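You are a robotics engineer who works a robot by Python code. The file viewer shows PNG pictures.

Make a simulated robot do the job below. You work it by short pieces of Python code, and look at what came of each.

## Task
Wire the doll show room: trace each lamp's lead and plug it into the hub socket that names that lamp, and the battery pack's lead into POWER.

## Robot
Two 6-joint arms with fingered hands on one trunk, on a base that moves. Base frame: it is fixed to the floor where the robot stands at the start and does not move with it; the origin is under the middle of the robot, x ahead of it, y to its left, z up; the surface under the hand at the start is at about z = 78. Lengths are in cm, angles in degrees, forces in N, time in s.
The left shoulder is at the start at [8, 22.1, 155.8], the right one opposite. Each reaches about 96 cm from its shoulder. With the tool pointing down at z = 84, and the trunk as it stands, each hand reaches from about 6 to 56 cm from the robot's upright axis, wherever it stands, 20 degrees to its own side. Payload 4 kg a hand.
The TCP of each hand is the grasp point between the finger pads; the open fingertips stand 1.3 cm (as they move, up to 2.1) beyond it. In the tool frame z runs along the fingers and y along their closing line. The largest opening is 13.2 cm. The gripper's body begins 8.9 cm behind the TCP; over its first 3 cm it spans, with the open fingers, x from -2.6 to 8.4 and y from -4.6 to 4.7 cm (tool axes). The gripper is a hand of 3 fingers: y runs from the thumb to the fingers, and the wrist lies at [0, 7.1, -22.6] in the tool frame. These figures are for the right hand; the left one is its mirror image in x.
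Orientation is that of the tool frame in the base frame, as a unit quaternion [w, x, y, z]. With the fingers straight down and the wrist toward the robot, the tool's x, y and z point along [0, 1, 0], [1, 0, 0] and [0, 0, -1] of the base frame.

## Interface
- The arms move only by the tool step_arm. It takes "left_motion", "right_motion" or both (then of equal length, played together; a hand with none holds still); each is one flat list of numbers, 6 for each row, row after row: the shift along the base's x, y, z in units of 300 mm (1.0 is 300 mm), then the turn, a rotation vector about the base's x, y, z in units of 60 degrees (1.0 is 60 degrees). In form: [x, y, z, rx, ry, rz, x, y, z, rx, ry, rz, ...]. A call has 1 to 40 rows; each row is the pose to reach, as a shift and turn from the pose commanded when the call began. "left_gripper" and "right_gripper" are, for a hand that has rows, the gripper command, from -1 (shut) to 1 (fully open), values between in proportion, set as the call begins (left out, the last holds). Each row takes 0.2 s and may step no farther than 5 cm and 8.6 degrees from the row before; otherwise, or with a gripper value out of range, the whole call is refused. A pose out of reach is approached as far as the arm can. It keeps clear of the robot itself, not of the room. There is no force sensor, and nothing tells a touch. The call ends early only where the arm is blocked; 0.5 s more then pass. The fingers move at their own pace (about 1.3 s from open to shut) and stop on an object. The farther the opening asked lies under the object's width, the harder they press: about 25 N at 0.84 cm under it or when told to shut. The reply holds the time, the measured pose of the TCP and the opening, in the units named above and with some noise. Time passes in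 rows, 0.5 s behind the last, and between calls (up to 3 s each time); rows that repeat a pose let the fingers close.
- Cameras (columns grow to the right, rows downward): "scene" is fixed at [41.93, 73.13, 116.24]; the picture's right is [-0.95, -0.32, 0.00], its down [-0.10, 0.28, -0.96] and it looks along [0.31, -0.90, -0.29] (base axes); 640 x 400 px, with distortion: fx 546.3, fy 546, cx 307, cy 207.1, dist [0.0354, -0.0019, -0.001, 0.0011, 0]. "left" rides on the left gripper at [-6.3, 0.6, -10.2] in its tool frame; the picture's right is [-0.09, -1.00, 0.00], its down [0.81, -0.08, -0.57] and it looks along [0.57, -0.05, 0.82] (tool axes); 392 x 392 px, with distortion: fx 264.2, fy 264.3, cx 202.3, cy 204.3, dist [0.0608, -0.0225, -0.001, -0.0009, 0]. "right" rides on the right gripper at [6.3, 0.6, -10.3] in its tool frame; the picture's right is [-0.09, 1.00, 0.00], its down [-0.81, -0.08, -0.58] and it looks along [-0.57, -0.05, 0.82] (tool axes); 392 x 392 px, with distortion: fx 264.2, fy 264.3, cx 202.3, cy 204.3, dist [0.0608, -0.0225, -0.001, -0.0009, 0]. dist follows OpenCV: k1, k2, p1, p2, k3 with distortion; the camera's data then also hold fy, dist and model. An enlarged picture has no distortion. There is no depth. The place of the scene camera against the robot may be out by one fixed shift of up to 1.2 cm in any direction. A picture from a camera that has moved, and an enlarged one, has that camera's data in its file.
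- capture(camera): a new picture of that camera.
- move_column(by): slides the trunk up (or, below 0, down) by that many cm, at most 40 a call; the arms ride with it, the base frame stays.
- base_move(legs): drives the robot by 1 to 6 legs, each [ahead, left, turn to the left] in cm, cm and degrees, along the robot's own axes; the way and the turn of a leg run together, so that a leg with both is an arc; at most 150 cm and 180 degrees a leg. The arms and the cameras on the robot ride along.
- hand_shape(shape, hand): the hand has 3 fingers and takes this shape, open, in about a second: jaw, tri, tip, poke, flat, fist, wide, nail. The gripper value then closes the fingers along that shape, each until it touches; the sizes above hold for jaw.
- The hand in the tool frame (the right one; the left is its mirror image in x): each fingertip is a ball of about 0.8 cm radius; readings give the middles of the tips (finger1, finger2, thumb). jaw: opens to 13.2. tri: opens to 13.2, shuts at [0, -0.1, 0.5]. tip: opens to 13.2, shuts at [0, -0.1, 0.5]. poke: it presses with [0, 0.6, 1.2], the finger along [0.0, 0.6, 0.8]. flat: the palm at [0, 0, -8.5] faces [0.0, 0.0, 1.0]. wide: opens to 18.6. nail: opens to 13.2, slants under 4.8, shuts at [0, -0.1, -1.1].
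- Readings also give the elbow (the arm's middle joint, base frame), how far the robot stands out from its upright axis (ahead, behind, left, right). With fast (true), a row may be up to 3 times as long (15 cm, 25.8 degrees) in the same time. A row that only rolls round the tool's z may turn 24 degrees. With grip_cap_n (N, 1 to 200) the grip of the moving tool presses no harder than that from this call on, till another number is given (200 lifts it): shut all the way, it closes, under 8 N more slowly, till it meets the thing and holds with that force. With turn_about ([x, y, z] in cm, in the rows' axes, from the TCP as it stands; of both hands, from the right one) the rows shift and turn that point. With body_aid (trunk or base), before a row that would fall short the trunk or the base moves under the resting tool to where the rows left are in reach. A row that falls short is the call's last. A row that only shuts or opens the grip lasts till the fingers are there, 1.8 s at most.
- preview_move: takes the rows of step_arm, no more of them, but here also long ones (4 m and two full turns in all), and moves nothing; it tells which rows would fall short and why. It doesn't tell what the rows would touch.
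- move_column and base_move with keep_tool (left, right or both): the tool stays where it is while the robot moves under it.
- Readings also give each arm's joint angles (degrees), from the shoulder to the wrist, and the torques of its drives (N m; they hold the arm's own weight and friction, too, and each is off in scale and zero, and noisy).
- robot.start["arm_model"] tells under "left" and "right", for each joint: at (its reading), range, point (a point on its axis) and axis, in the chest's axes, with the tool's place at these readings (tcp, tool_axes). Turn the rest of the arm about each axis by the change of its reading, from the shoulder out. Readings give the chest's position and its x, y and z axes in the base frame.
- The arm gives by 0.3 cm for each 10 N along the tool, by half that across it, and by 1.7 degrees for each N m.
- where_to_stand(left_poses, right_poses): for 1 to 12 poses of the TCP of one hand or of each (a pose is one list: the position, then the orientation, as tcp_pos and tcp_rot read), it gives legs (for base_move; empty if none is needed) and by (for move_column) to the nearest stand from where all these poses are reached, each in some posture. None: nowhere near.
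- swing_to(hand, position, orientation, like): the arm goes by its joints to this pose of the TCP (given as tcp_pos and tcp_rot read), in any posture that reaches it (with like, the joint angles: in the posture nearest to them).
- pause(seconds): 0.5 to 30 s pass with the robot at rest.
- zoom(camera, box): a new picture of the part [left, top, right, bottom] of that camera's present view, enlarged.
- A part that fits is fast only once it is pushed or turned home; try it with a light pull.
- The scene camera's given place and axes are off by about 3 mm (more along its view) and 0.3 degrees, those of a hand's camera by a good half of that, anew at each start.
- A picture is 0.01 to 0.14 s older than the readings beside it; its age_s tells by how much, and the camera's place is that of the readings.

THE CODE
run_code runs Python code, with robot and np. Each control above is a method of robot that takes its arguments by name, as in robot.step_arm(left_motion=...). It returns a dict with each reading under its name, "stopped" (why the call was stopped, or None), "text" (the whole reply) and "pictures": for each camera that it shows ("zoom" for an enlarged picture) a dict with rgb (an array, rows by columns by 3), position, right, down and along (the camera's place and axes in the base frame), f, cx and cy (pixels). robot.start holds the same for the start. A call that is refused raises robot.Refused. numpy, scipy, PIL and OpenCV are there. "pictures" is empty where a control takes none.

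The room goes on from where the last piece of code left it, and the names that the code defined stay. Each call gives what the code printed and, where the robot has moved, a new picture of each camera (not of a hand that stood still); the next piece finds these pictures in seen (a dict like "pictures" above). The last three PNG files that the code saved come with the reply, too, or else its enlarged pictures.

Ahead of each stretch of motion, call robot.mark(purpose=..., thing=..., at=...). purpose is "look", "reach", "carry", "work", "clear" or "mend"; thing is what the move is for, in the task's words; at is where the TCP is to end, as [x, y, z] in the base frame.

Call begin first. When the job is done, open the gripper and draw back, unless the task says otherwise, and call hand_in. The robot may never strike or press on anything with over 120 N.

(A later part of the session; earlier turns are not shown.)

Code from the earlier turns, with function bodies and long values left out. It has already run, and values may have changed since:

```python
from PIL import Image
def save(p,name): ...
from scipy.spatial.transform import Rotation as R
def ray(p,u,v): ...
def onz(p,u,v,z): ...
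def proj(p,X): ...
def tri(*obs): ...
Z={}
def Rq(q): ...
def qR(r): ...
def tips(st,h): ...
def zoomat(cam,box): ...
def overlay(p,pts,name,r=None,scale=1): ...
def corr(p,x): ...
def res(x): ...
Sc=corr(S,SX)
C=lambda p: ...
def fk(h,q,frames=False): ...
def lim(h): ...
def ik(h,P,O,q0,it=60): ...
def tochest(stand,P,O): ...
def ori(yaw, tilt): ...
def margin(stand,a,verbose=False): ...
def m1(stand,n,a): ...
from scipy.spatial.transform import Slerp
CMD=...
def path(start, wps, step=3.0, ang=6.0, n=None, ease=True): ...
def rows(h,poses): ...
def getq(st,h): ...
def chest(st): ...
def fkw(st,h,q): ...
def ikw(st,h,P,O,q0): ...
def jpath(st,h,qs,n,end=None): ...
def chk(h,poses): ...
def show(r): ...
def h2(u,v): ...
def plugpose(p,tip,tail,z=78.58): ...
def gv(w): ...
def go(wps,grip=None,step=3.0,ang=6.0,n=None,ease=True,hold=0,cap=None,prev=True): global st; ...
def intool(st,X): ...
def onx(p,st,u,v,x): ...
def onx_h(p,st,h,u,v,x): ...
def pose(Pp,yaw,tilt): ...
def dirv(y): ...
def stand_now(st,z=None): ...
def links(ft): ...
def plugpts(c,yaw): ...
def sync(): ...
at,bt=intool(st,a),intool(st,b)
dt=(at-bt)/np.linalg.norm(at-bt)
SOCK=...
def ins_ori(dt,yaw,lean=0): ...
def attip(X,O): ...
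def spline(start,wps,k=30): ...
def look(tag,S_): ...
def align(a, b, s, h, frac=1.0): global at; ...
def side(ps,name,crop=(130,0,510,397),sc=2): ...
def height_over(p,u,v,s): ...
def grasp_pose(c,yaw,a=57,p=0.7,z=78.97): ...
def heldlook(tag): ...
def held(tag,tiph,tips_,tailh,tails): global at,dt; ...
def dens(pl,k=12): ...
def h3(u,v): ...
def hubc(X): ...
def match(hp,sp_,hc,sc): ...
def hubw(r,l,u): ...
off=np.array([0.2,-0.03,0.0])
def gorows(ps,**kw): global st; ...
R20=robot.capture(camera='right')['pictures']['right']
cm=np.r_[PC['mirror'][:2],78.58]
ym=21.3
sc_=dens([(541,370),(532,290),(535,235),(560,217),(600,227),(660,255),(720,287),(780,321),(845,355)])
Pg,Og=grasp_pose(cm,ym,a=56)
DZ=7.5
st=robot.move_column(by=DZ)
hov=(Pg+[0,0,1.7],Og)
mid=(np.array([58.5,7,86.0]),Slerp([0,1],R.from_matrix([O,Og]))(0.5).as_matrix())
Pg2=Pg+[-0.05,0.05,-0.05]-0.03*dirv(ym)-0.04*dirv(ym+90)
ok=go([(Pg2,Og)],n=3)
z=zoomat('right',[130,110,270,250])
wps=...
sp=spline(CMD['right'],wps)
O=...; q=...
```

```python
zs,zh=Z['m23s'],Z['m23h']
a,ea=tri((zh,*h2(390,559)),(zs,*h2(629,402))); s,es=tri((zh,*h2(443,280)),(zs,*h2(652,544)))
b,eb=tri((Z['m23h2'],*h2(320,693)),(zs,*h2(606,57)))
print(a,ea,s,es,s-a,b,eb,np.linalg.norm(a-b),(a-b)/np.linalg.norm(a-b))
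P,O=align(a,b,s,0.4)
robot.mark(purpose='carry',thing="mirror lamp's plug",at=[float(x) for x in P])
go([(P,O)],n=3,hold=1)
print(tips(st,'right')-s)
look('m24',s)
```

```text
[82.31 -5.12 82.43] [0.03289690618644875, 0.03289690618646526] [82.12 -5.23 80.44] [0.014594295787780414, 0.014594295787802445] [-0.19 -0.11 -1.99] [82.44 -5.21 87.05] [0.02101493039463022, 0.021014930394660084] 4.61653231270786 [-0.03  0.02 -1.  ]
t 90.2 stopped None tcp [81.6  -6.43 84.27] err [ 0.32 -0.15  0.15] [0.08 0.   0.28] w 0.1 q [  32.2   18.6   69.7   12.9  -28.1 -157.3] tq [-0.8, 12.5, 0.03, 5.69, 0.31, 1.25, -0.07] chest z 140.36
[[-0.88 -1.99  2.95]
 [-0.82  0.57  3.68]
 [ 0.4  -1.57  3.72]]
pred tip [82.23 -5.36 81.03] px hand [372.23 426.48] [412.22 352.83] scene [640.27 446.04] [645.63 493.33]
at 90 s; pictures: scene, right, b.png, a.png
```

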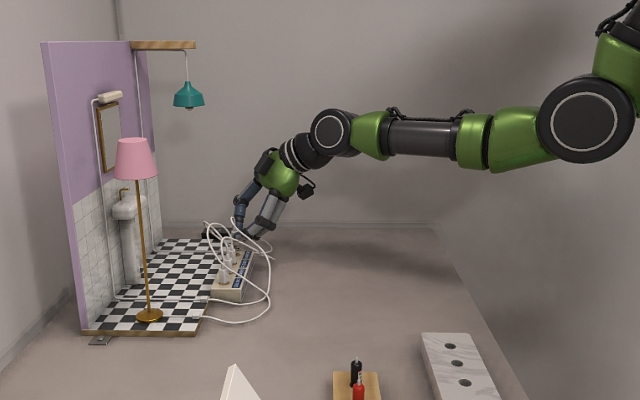

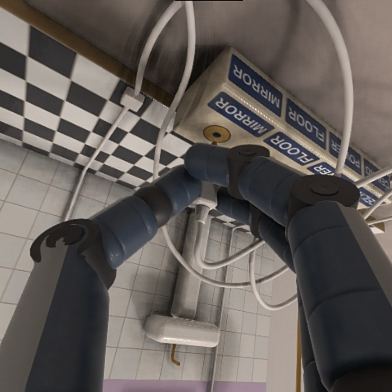

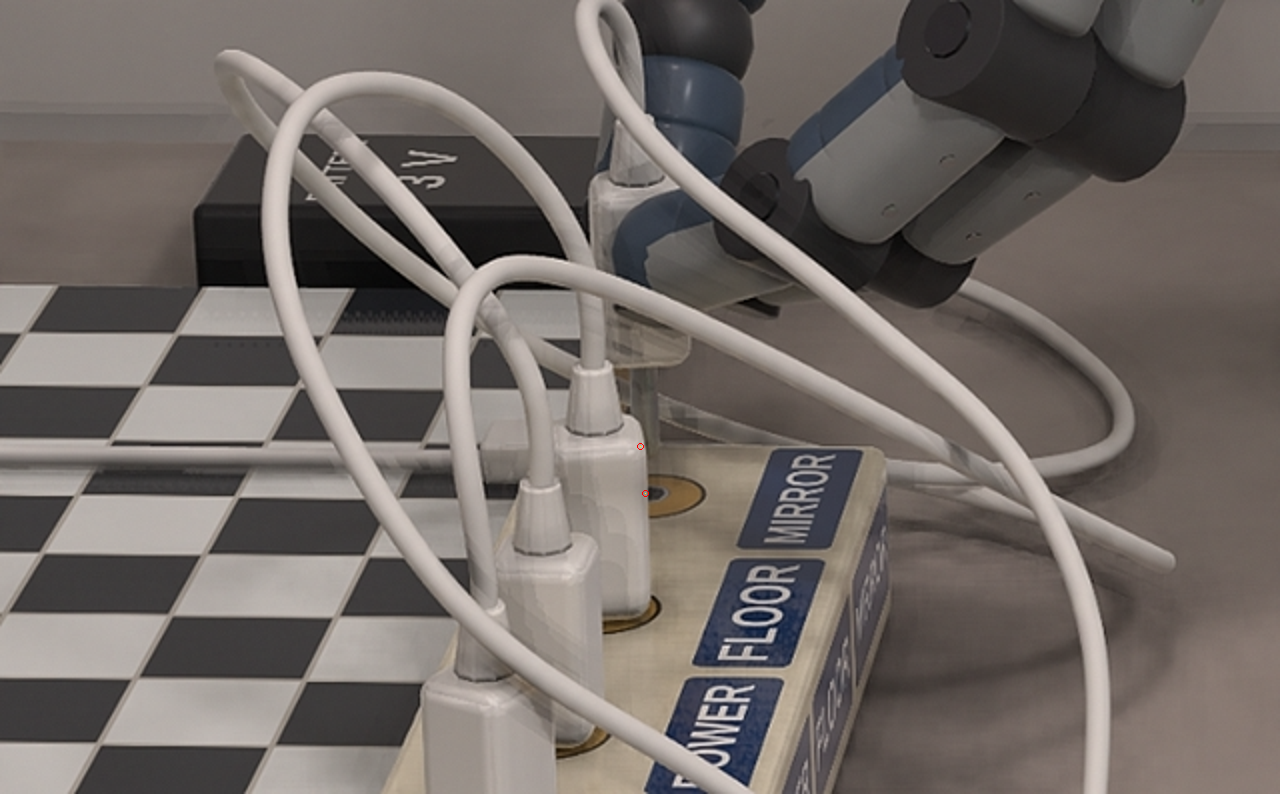

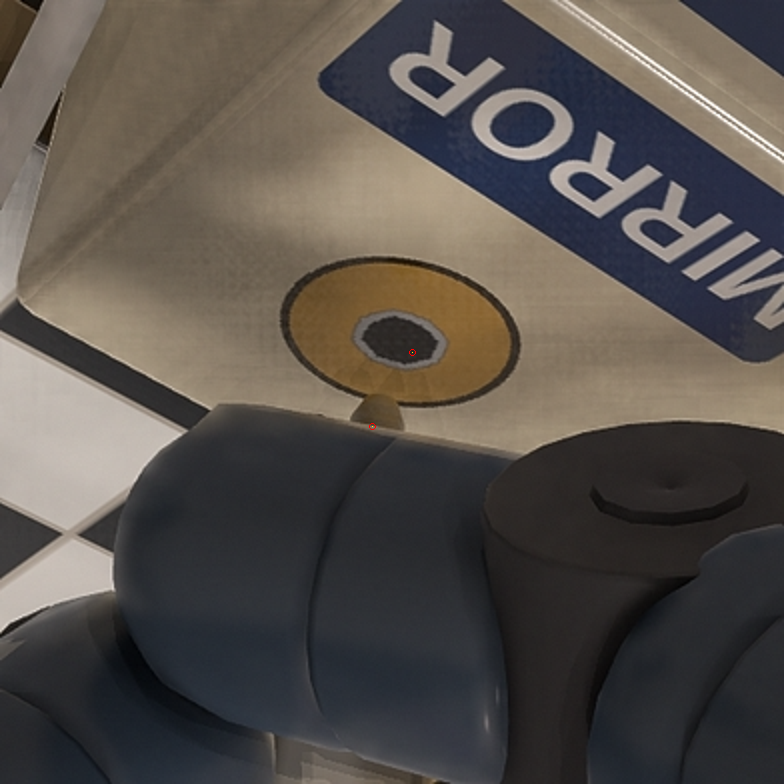

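```python
zs,zh=Z['m24s'],Z['m24h']
a,ea=tri((zh,*h2(380,401)),(zs,*h2(647,462))); s,es=tri((zh,*h2(400,340)),(zs,*h2(647,494)))
print(a,ea,s,es,s-a)
P1,O=align(a,None,s,0.1); P2=P1+[0,0,-0.8]
robot.mark(purpose='work',thing="mirror lamp's plug into MIRROR",at=[float(x) for x in P2])
go([(P1,O),(P2,O)],n=4,ease=False,hold=1)
print(st['right_fingertips'])
look('m25',s)
```

```text
[82.18 -5.37 80.84] [0.027784466765583556, 0.027784466765592982] [82.16 -5.33 80.39] [2.1331215151086562e-05, 2.13312151664388e-05] [-0.02  0.04 -0.45]
t 91.9 stopped None tcp [81.48 -6.21 83.17] err [0.22 0.03 0.2 ] [ 0.12 -0.24  0.14] w 0.19 q [  32.1   18.8   67.6   13.7  -26.2 -158. ] tq [-1.05, 11.41, 0.1, 4.48, 0.22, 0.62, -0.19] chest z 140.3
[[1.25, -0.15, 0.09], [-1.14, 1.24, 0.42], [-0.1, -0.79, 0.3]]
pred tip [82.07 -5.15 79.75] px hand [413.22 352.25] [369.78 428.25] scene [644.04 495.32] [642.28 442.87]
at 92 s; pictures: scene, right, b.png, a.png
```

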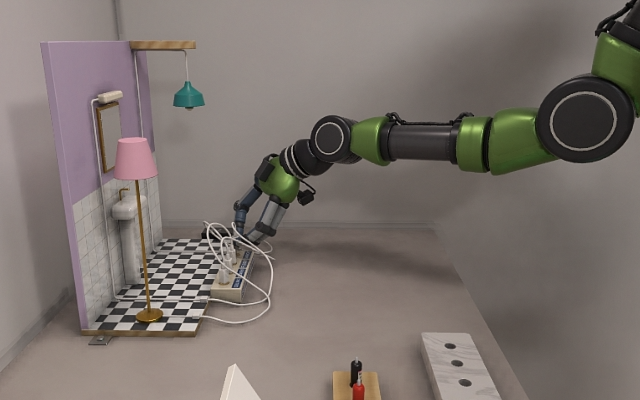

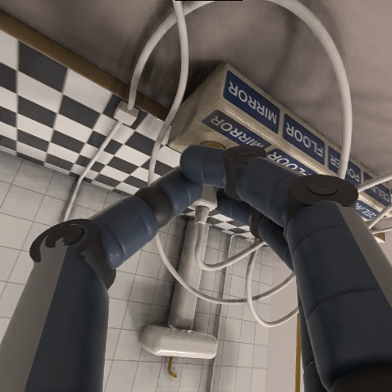

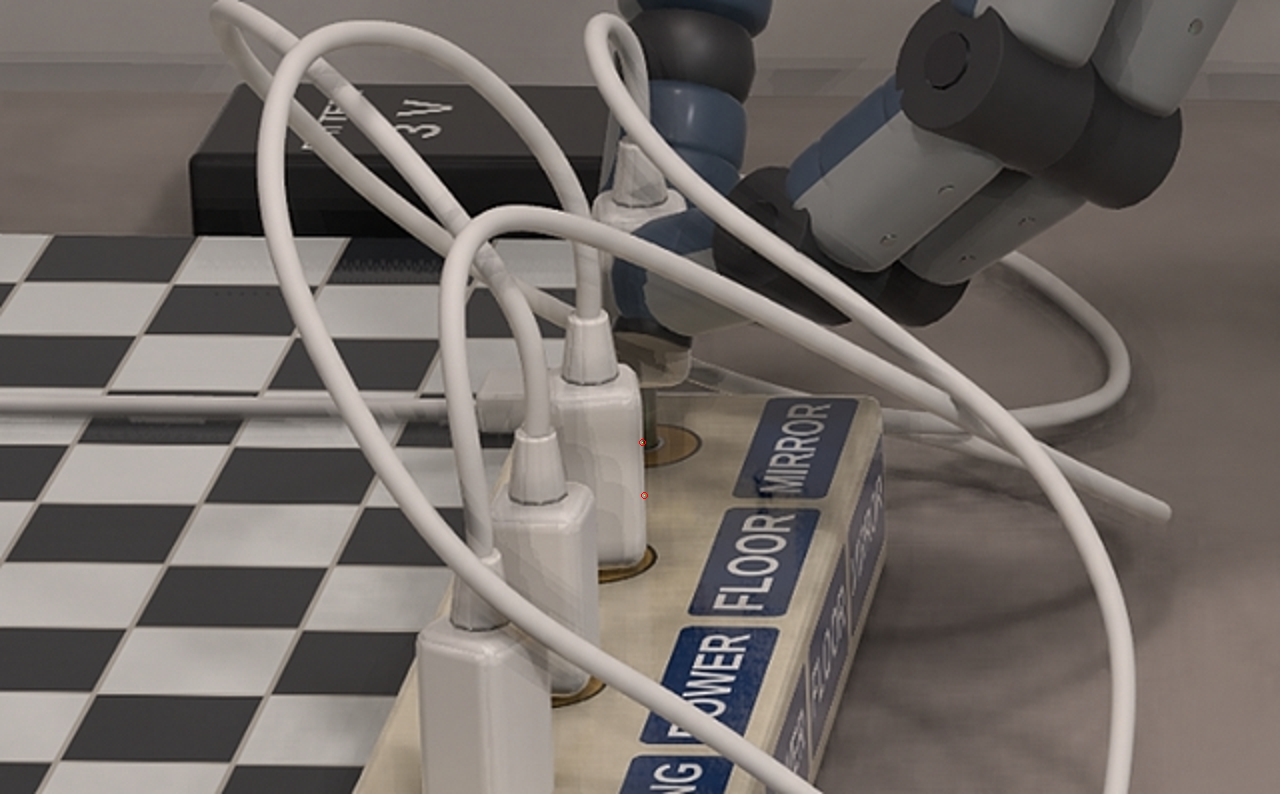

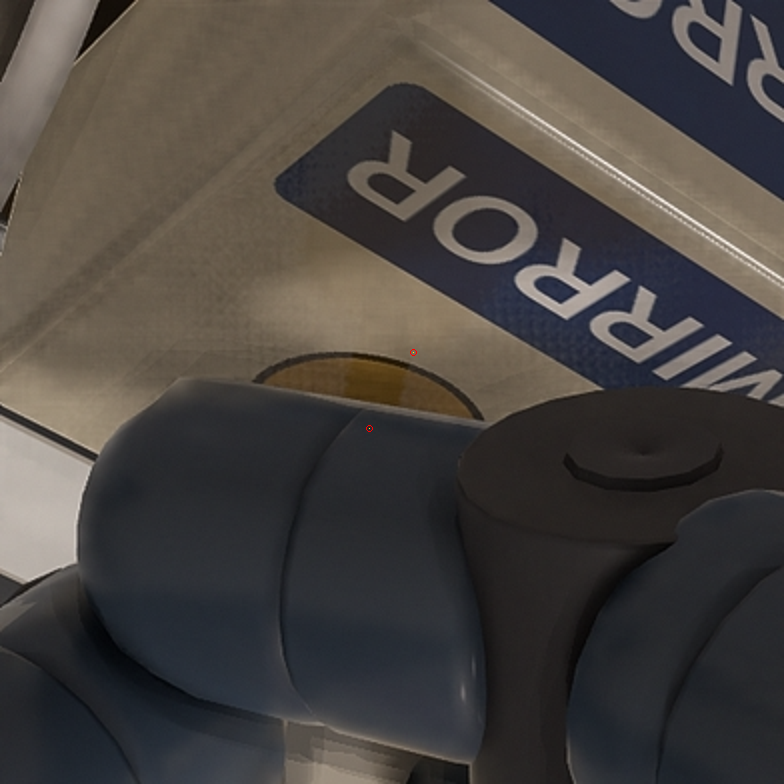

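```python
P,O=CMD['right']; P2=P+[0,0,-1.5]
robot.mark(purpose='work',thing="mirror lamp's plug into MIRROR",at=[float(x) for x in P2])
go([(P2,O)],n=5,ease=False,hold=1)
print(st['right_fingertips'],tips(st,'right')-s)
zs1=C(zoomat('scene',[218,230,254,270])); 
overlay(zs1,[s+[0,0,3.27],s],'b.png',scale=2); print((proj(zs1,s+[0,0,3.27])+.5)*2-.5,(proj(zs1,s)+.5)*2-.5)
```

```text
t 93.3 stopped None tcp [81.53 -6.29 82.25] err [ 0.27 -0.05  0.78] [ 0.27 -0.42  0.04] w 0.26 q [  32.2   19.5   64.6   15.5  -23.8 -159.8] tq [-0.78, 7.72, -0.03, 1.6, -0.69, -0.69, -0.69] chest z 140.3
[[1.25, -0.15, 0.09], [-1.17, 1.32, 0.44], [0.02, -0.67, 0.29]] [[-0.92 -1.96  1.14]
 [-1.06  0.8   1.84]
 [ 0.04 -1.24  1.76]]
[616.24 130.92] [632.36 487.17]
at 93 s; pictures: scene, right, b.png
```

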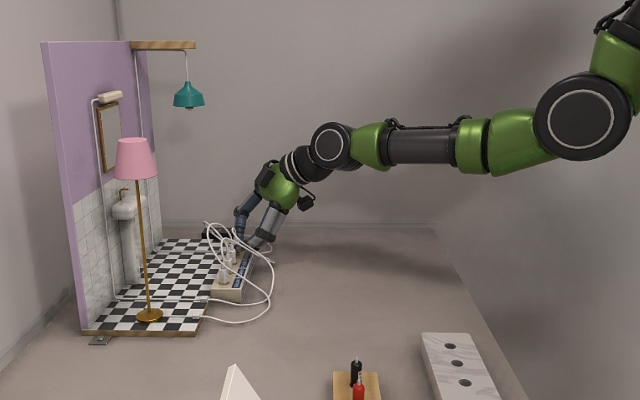

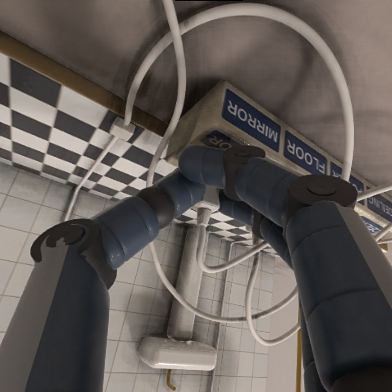

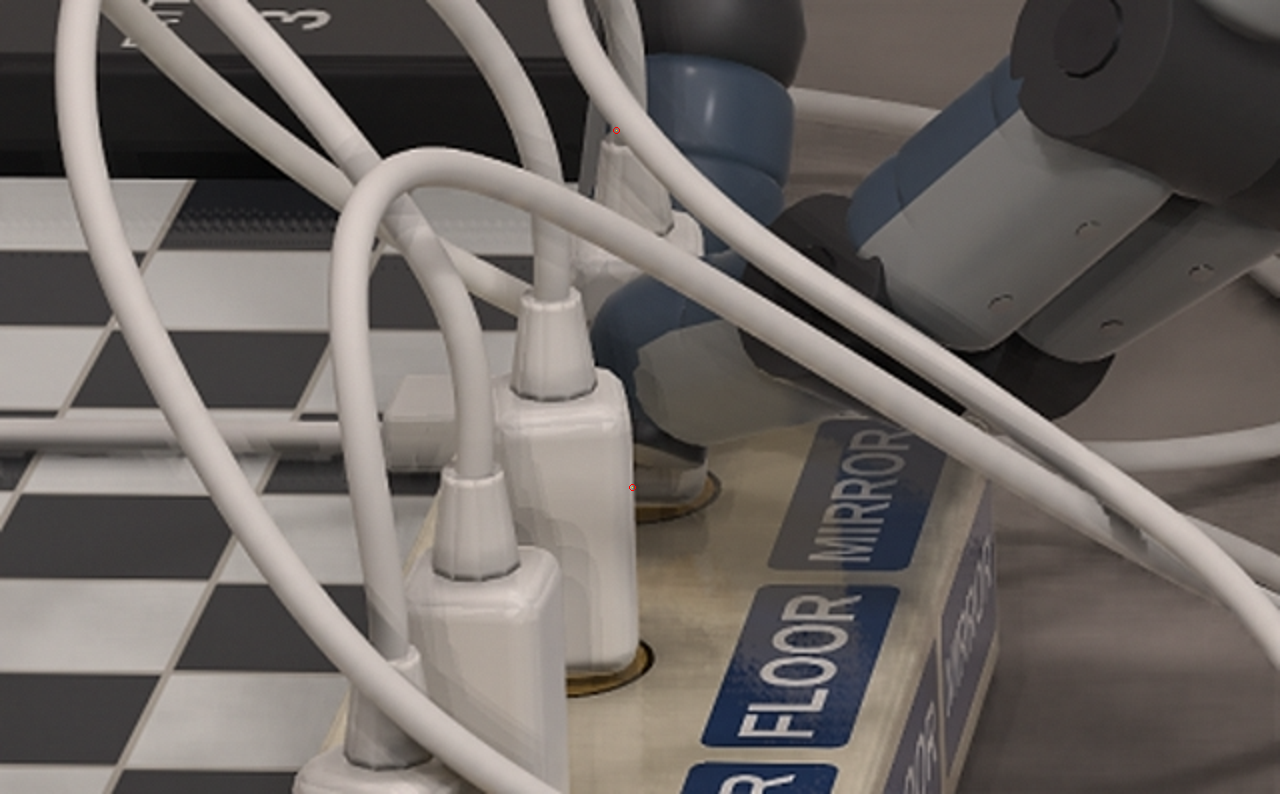

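```python
P,O=CMD['right']; P2=P+[0,0,0.97]
robot.mark(purpose='work',thing="mirror lamp's plug, light pull",at=[float(x) for x in P2])
go([(P2,O)],n=2,ease=False,hold=1)
zs2=zoomat('scene',[218,230,254,270]); side([zs1,zs2],'b.png')
```

```text
t 94.1 stopped None tcp [81.49 -6.35 82.24] err [ 0.23 -0.11 -0.2 ] [0.05 0.13 0.14] w 0.24 q [  32.1   19.2   65.8   14.3  -24.9 -158.8] tq [-0.82, 12.43, -0.04, 5.89, 0.4, 0.69, -0.02] chest z 140.32
at 94 s; pictures: scene, b.png
```

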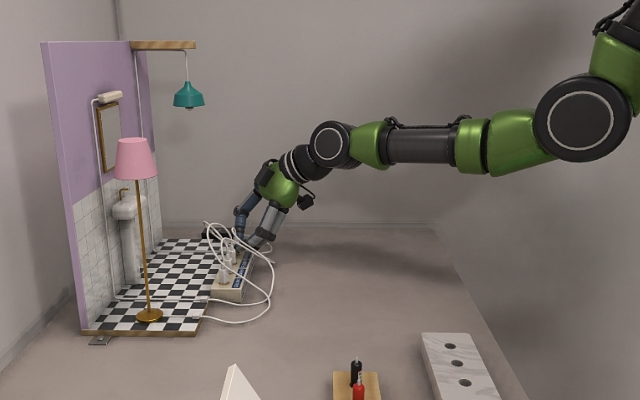

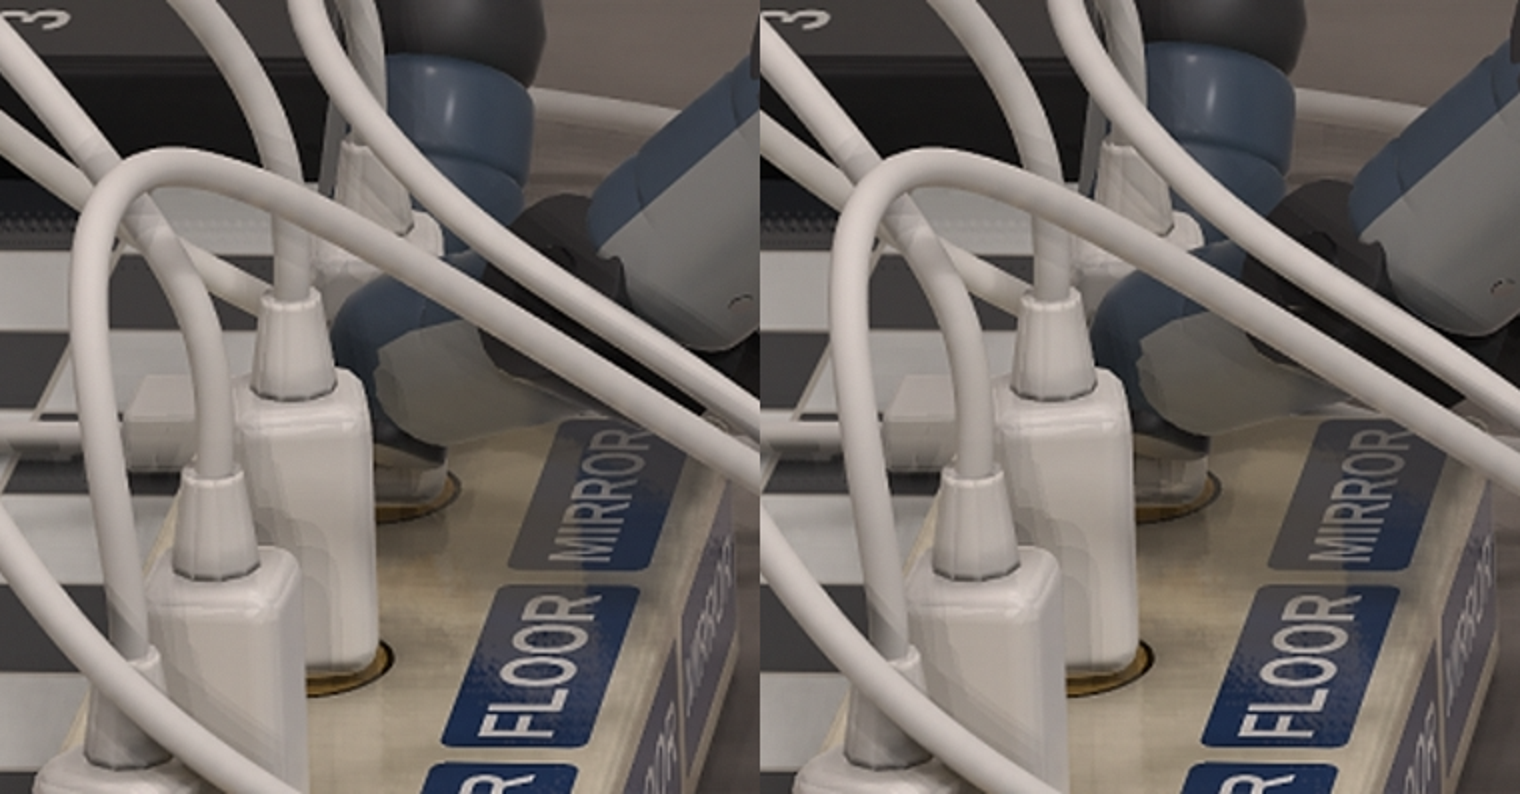

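```python
P,O=CMD['right']
back=-dirv(33)
w1=(P+[0,0,0.8]+0.4*back+0.1*dirv(123),O); w2=(P+[0,0,2.6]+3.5*back-0.3*dirv(123),O)
w3=(P+[0,0,5]+8*back-0.5*dirv(123),O)
robot.mark(purpose='clear',thing="mirror lamp's plug",at=[float(x) for x in w3[0]])
ps=path(CMD['right'],[w1,w2],1.2,6,4)+path(w2,[w3],n=3,ease=False)
go(ps,grip=gv(1.8),n=7,step=1.6)
R26=robot.capture(camera='right')['pictures']['right']; overlay(R26,[],'a.png',scale=3)
overlay(C(zoomat('scene',[185,205,295,330])),[],'b.png',scale=2)
overlay(C(zoomat('scene',[60,40,240,200])),[],'c.png',scale=2)
```

```text
t 96.0 stopped None tcp [ 74.93 -11.03  87.42] err [ 0.11 -0.02 -0.02] [0.08 0.   0.28] w 1.73 q [  39.8   10.1   86.9   20.6  -38.7 -166. ] tq [-0.31, 10.55, 0.06, 6.34, 0.65, 0.98, -0.11] chest z 140.38
at 96 s; pictures: scene, right, a.png, b.png, c.png
```

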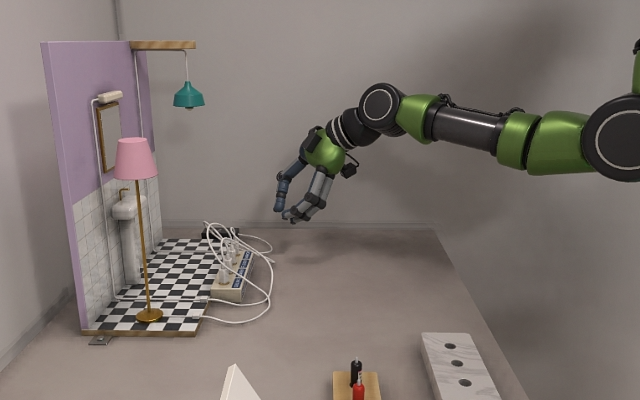

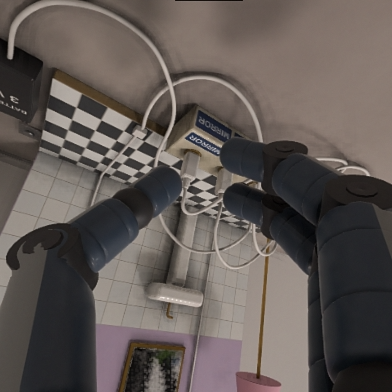

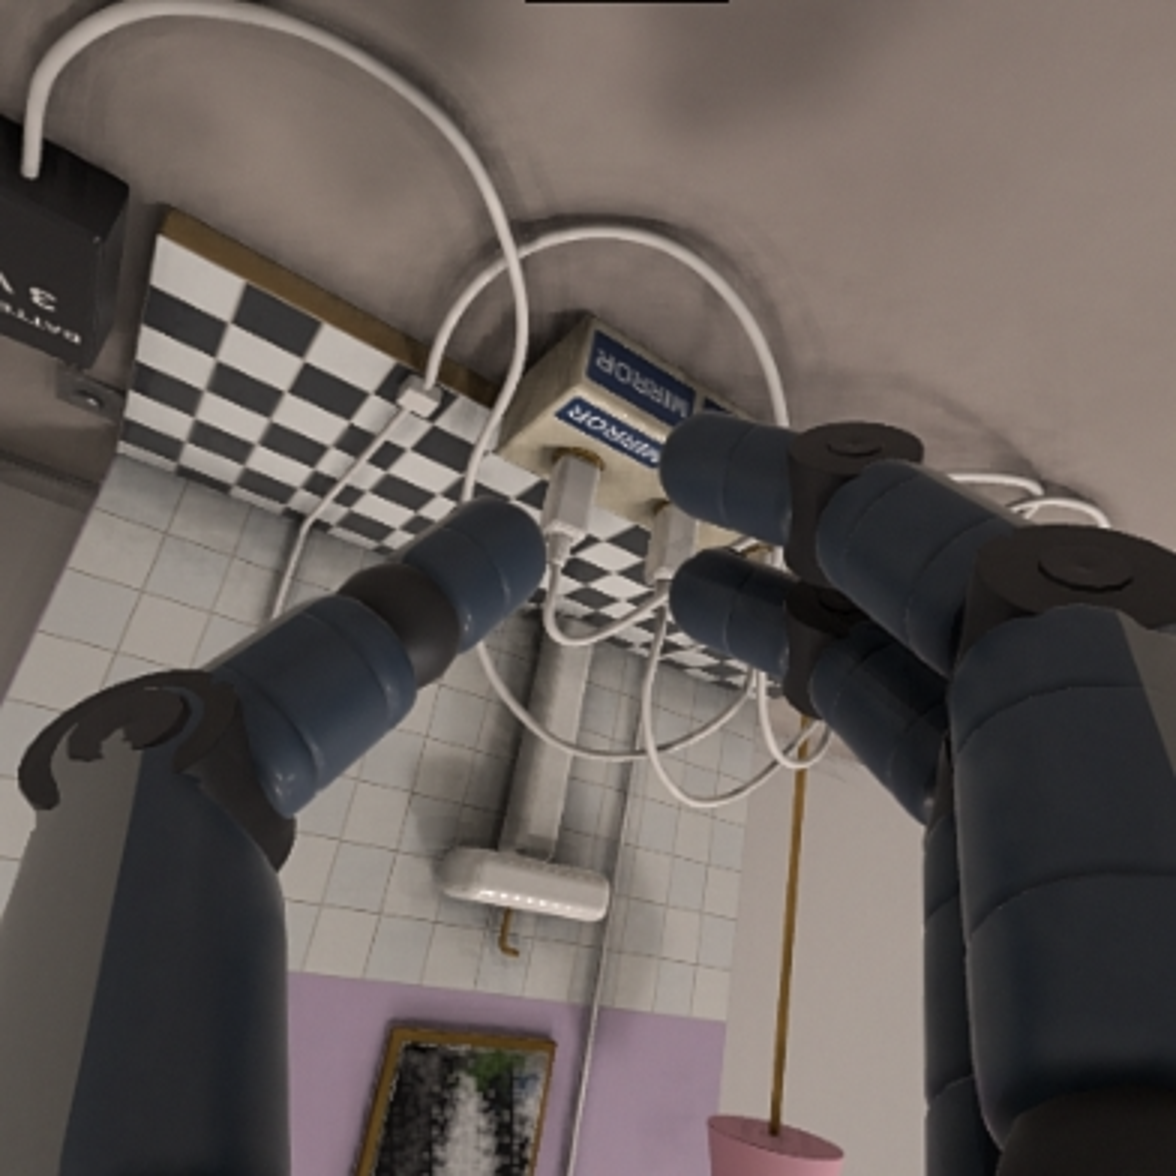

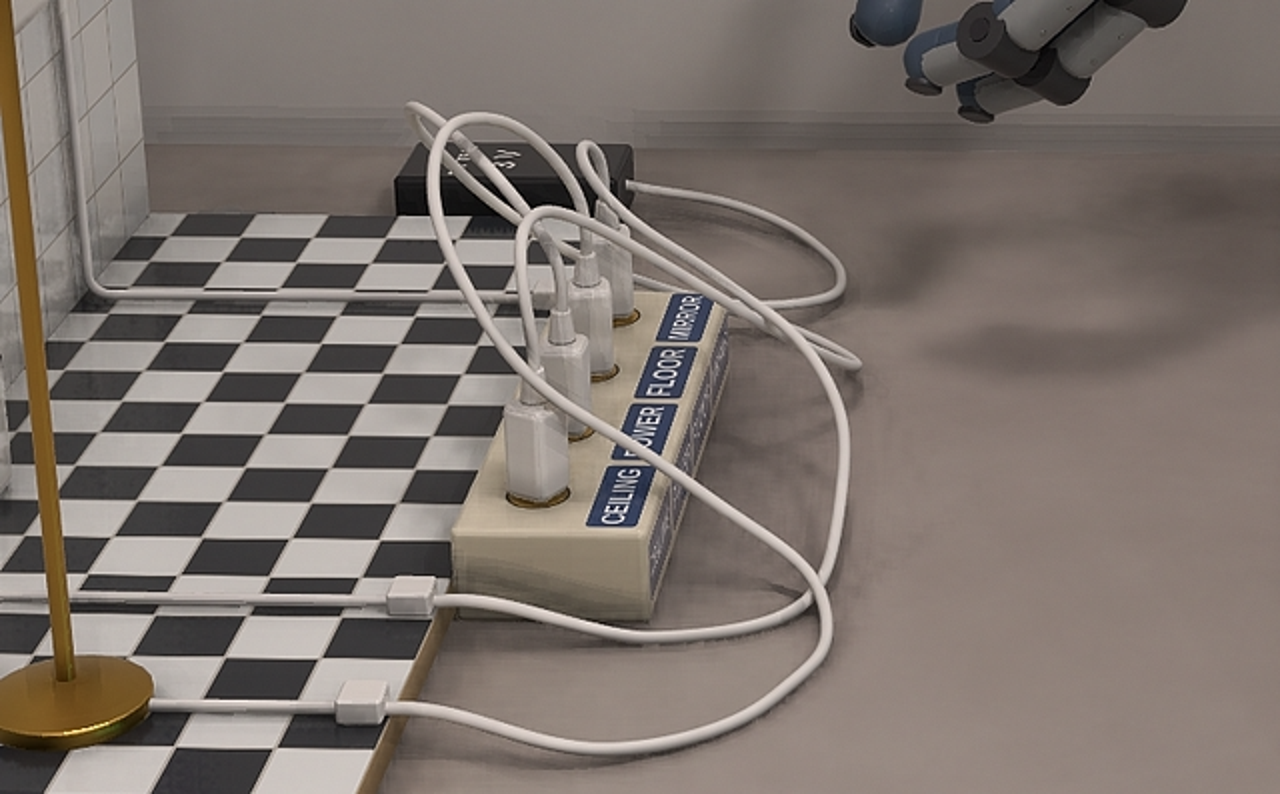

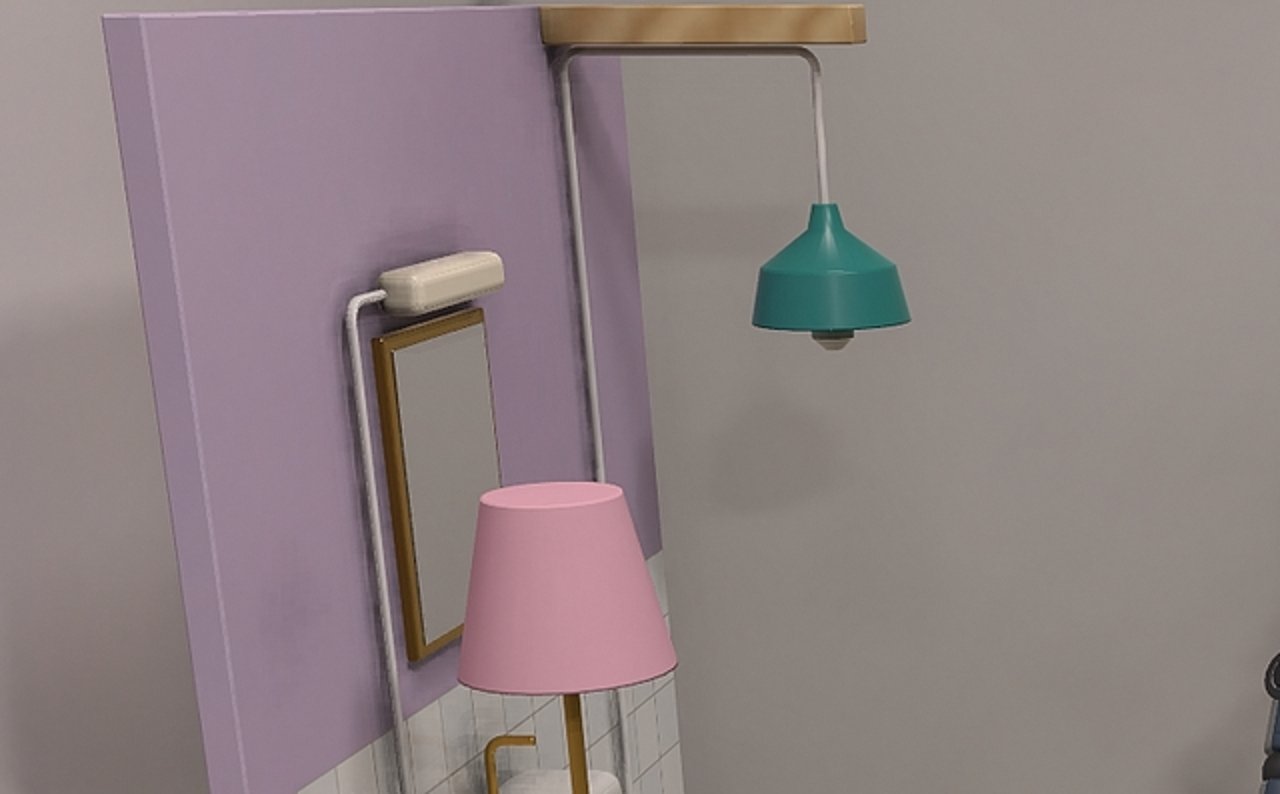

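```python
P,O=CMD['right']
Pe=np.array([62.0,-7.5,89.0]); Oe=R.from_rotvec(dirv(107)*np.radians(-6)).as_matrix()@R.from_euler('z',-14,degrees=True).as_matrix()@O
robot.mark(purpose='clear',thing="mirror lamp's plug",at=[float(x) for x in Pe])
go([(Pe,Oe)],grip=1,n=7,hold=1)
rc=robot.capture(camera='right')['pictures']['right']
u,v=proj(rc,(SOCK['batt']+SOCK['floor'])/2+[0,0,1.5]); z=zoomat('right',[u-75,v-75,u+75,v+75]); Z['fin']=z
overlay(z,[],'a.png',scale=3)
zs=C(zoomat('scene',[208,238,250,292])); overlay(zs,[],'b.png',scale=2)
s0=robot.start['pictures']['scene']['rgb'].astype(float); s1=robot.capture(camera='scene')['pictures']['scene']['rgb'].astype(float)
Image.fromarray(np.clip(np.abs(s1-s0)*3,0,255).astype(np.uint8)).resize((1280,800)).save('c.png')
```

```text
t 98.0 stopped None tcp [62.18 -7.58 89.04] err [ 0.18 -0.08  0.04] [ 0.02 -0.29  0.28] w 13.18 q [  37.1  -15.1  113.2   -0.4  -32.1 -137.9] tq [-1.12, 3.31, -0.15, 6.3, 0.16, 1.21, -0.04] chest z 140.29
at 98 s; pictures: scene, right, a.png, b.png, c.png
```

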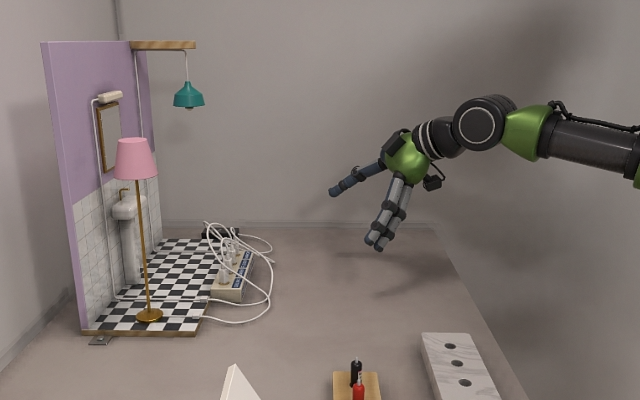

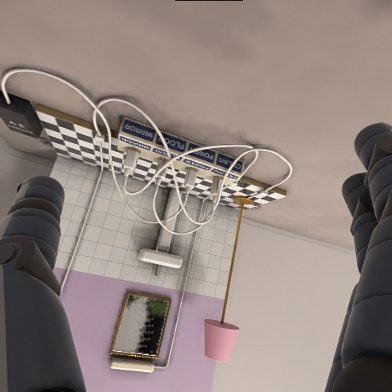

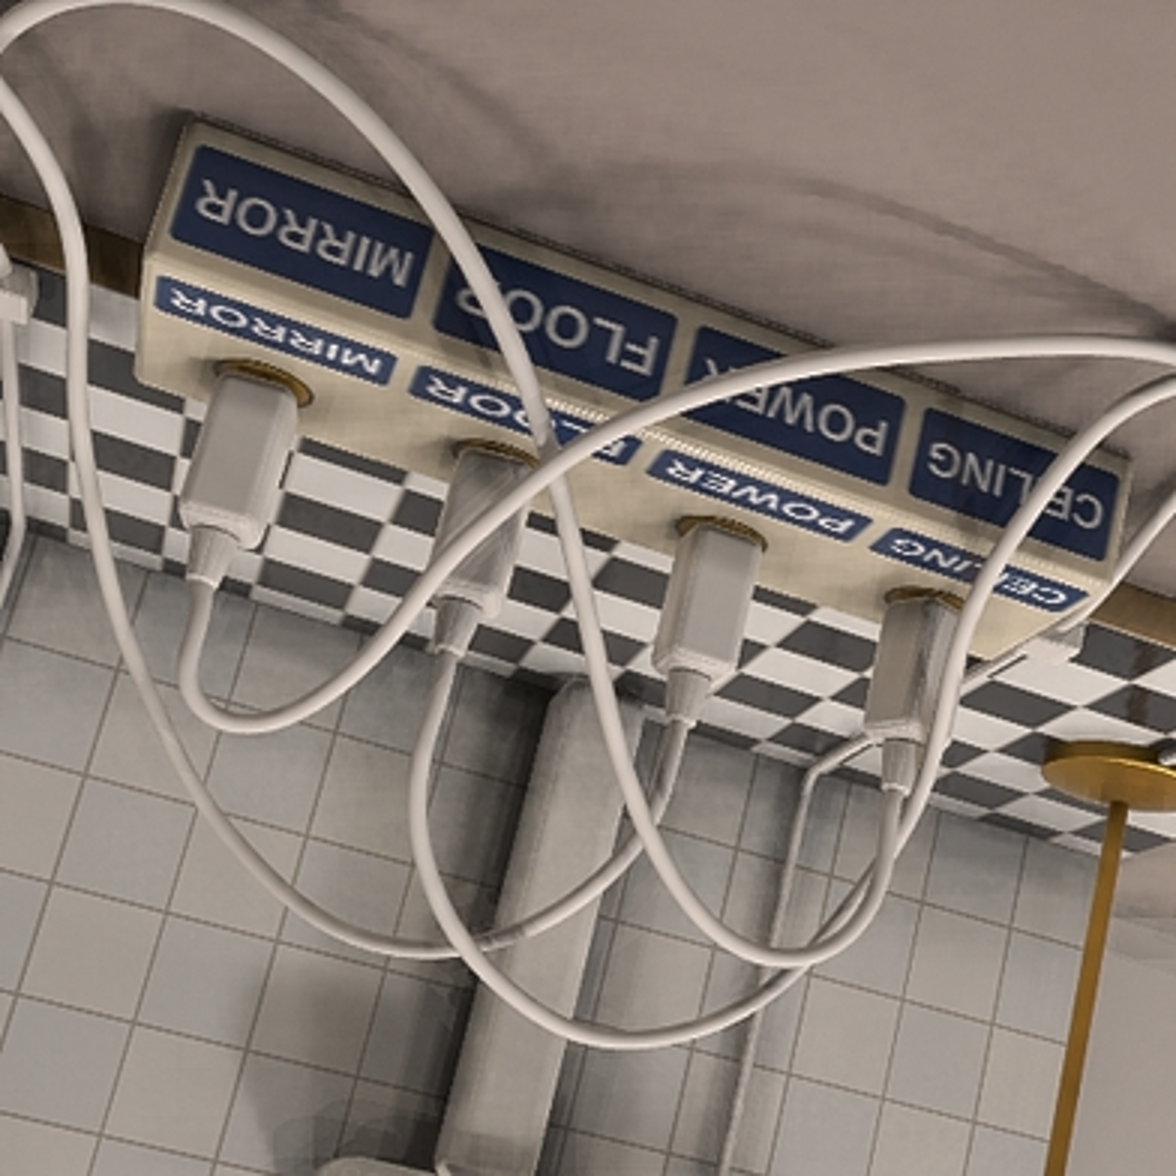

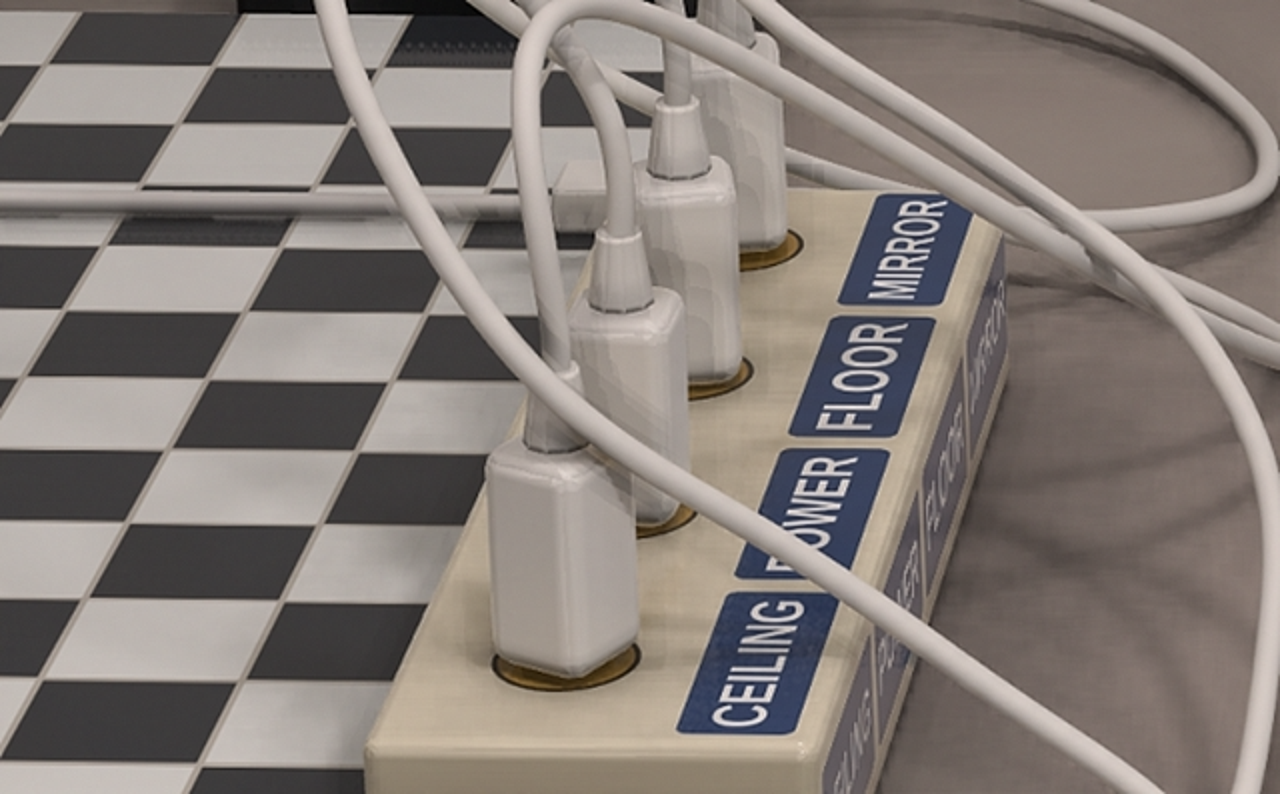

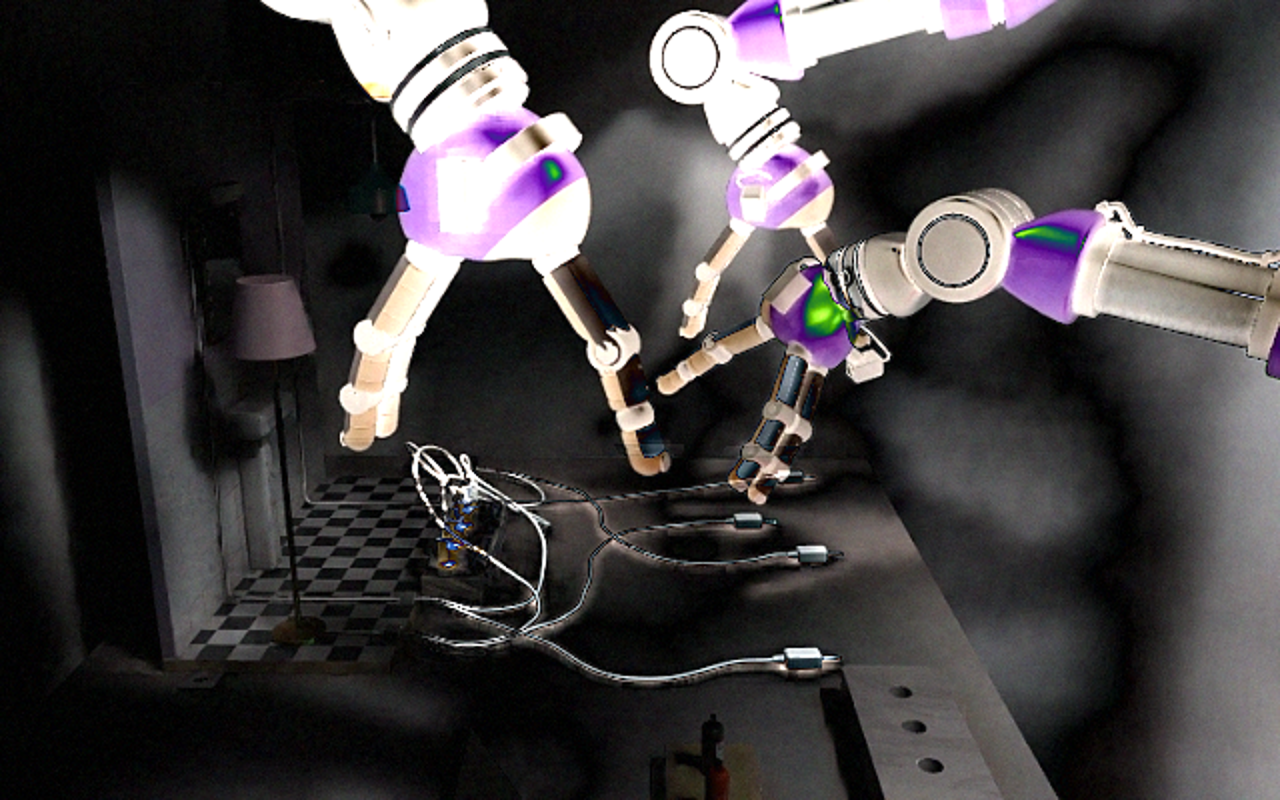

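```python
z=Z['fin']
for n,ring,tail in [('mirror',(264,385),(201,580)),('floor',(498,458),(446,652)),('batt',(722,534),(680,720)),('ceil',(928,606),(895,787))]:
    s0=onz(z,*h3(*ring),80.4); print(n,s0,height_over(z,*h3(*tail),s0))
for n,th,ts in [('floor',(446,652),(677,103)),('batt',(680,720),(618,235)),('ceil',(895,787),(557,372))]:
    print(n,tri((z,*h3(*th)),(zs,*h2(*ts))))
```

```text
mirror [82.25 -5.31 80.4 ] [ 0.02 -0.06  3.24]
floor [81.02 -1.86 80.4 ] [ 0.   -0.    3.26]
batt [79.99  1.76 80.4 ] [-0.01  0.02  3.2 ]
ceil [79.05  5.37 80.4 ] [-0.04  0.05  3.19]
floor (array([81.05, -1.84, 83.62]), [0.032479372225253, 0.03247937222525191])
batt (array([79.95,  1.77, 83.59]), [0.020771912225543476, 0.020771912225527402])
ceil (array([78.84,  5.31, 83.62]), [0.026101021687797234, 0.026101021687789508])
at 98 s; pictures: none, as the robot has not moved
```

Request:
hand_in()

```text
Handed in.
```

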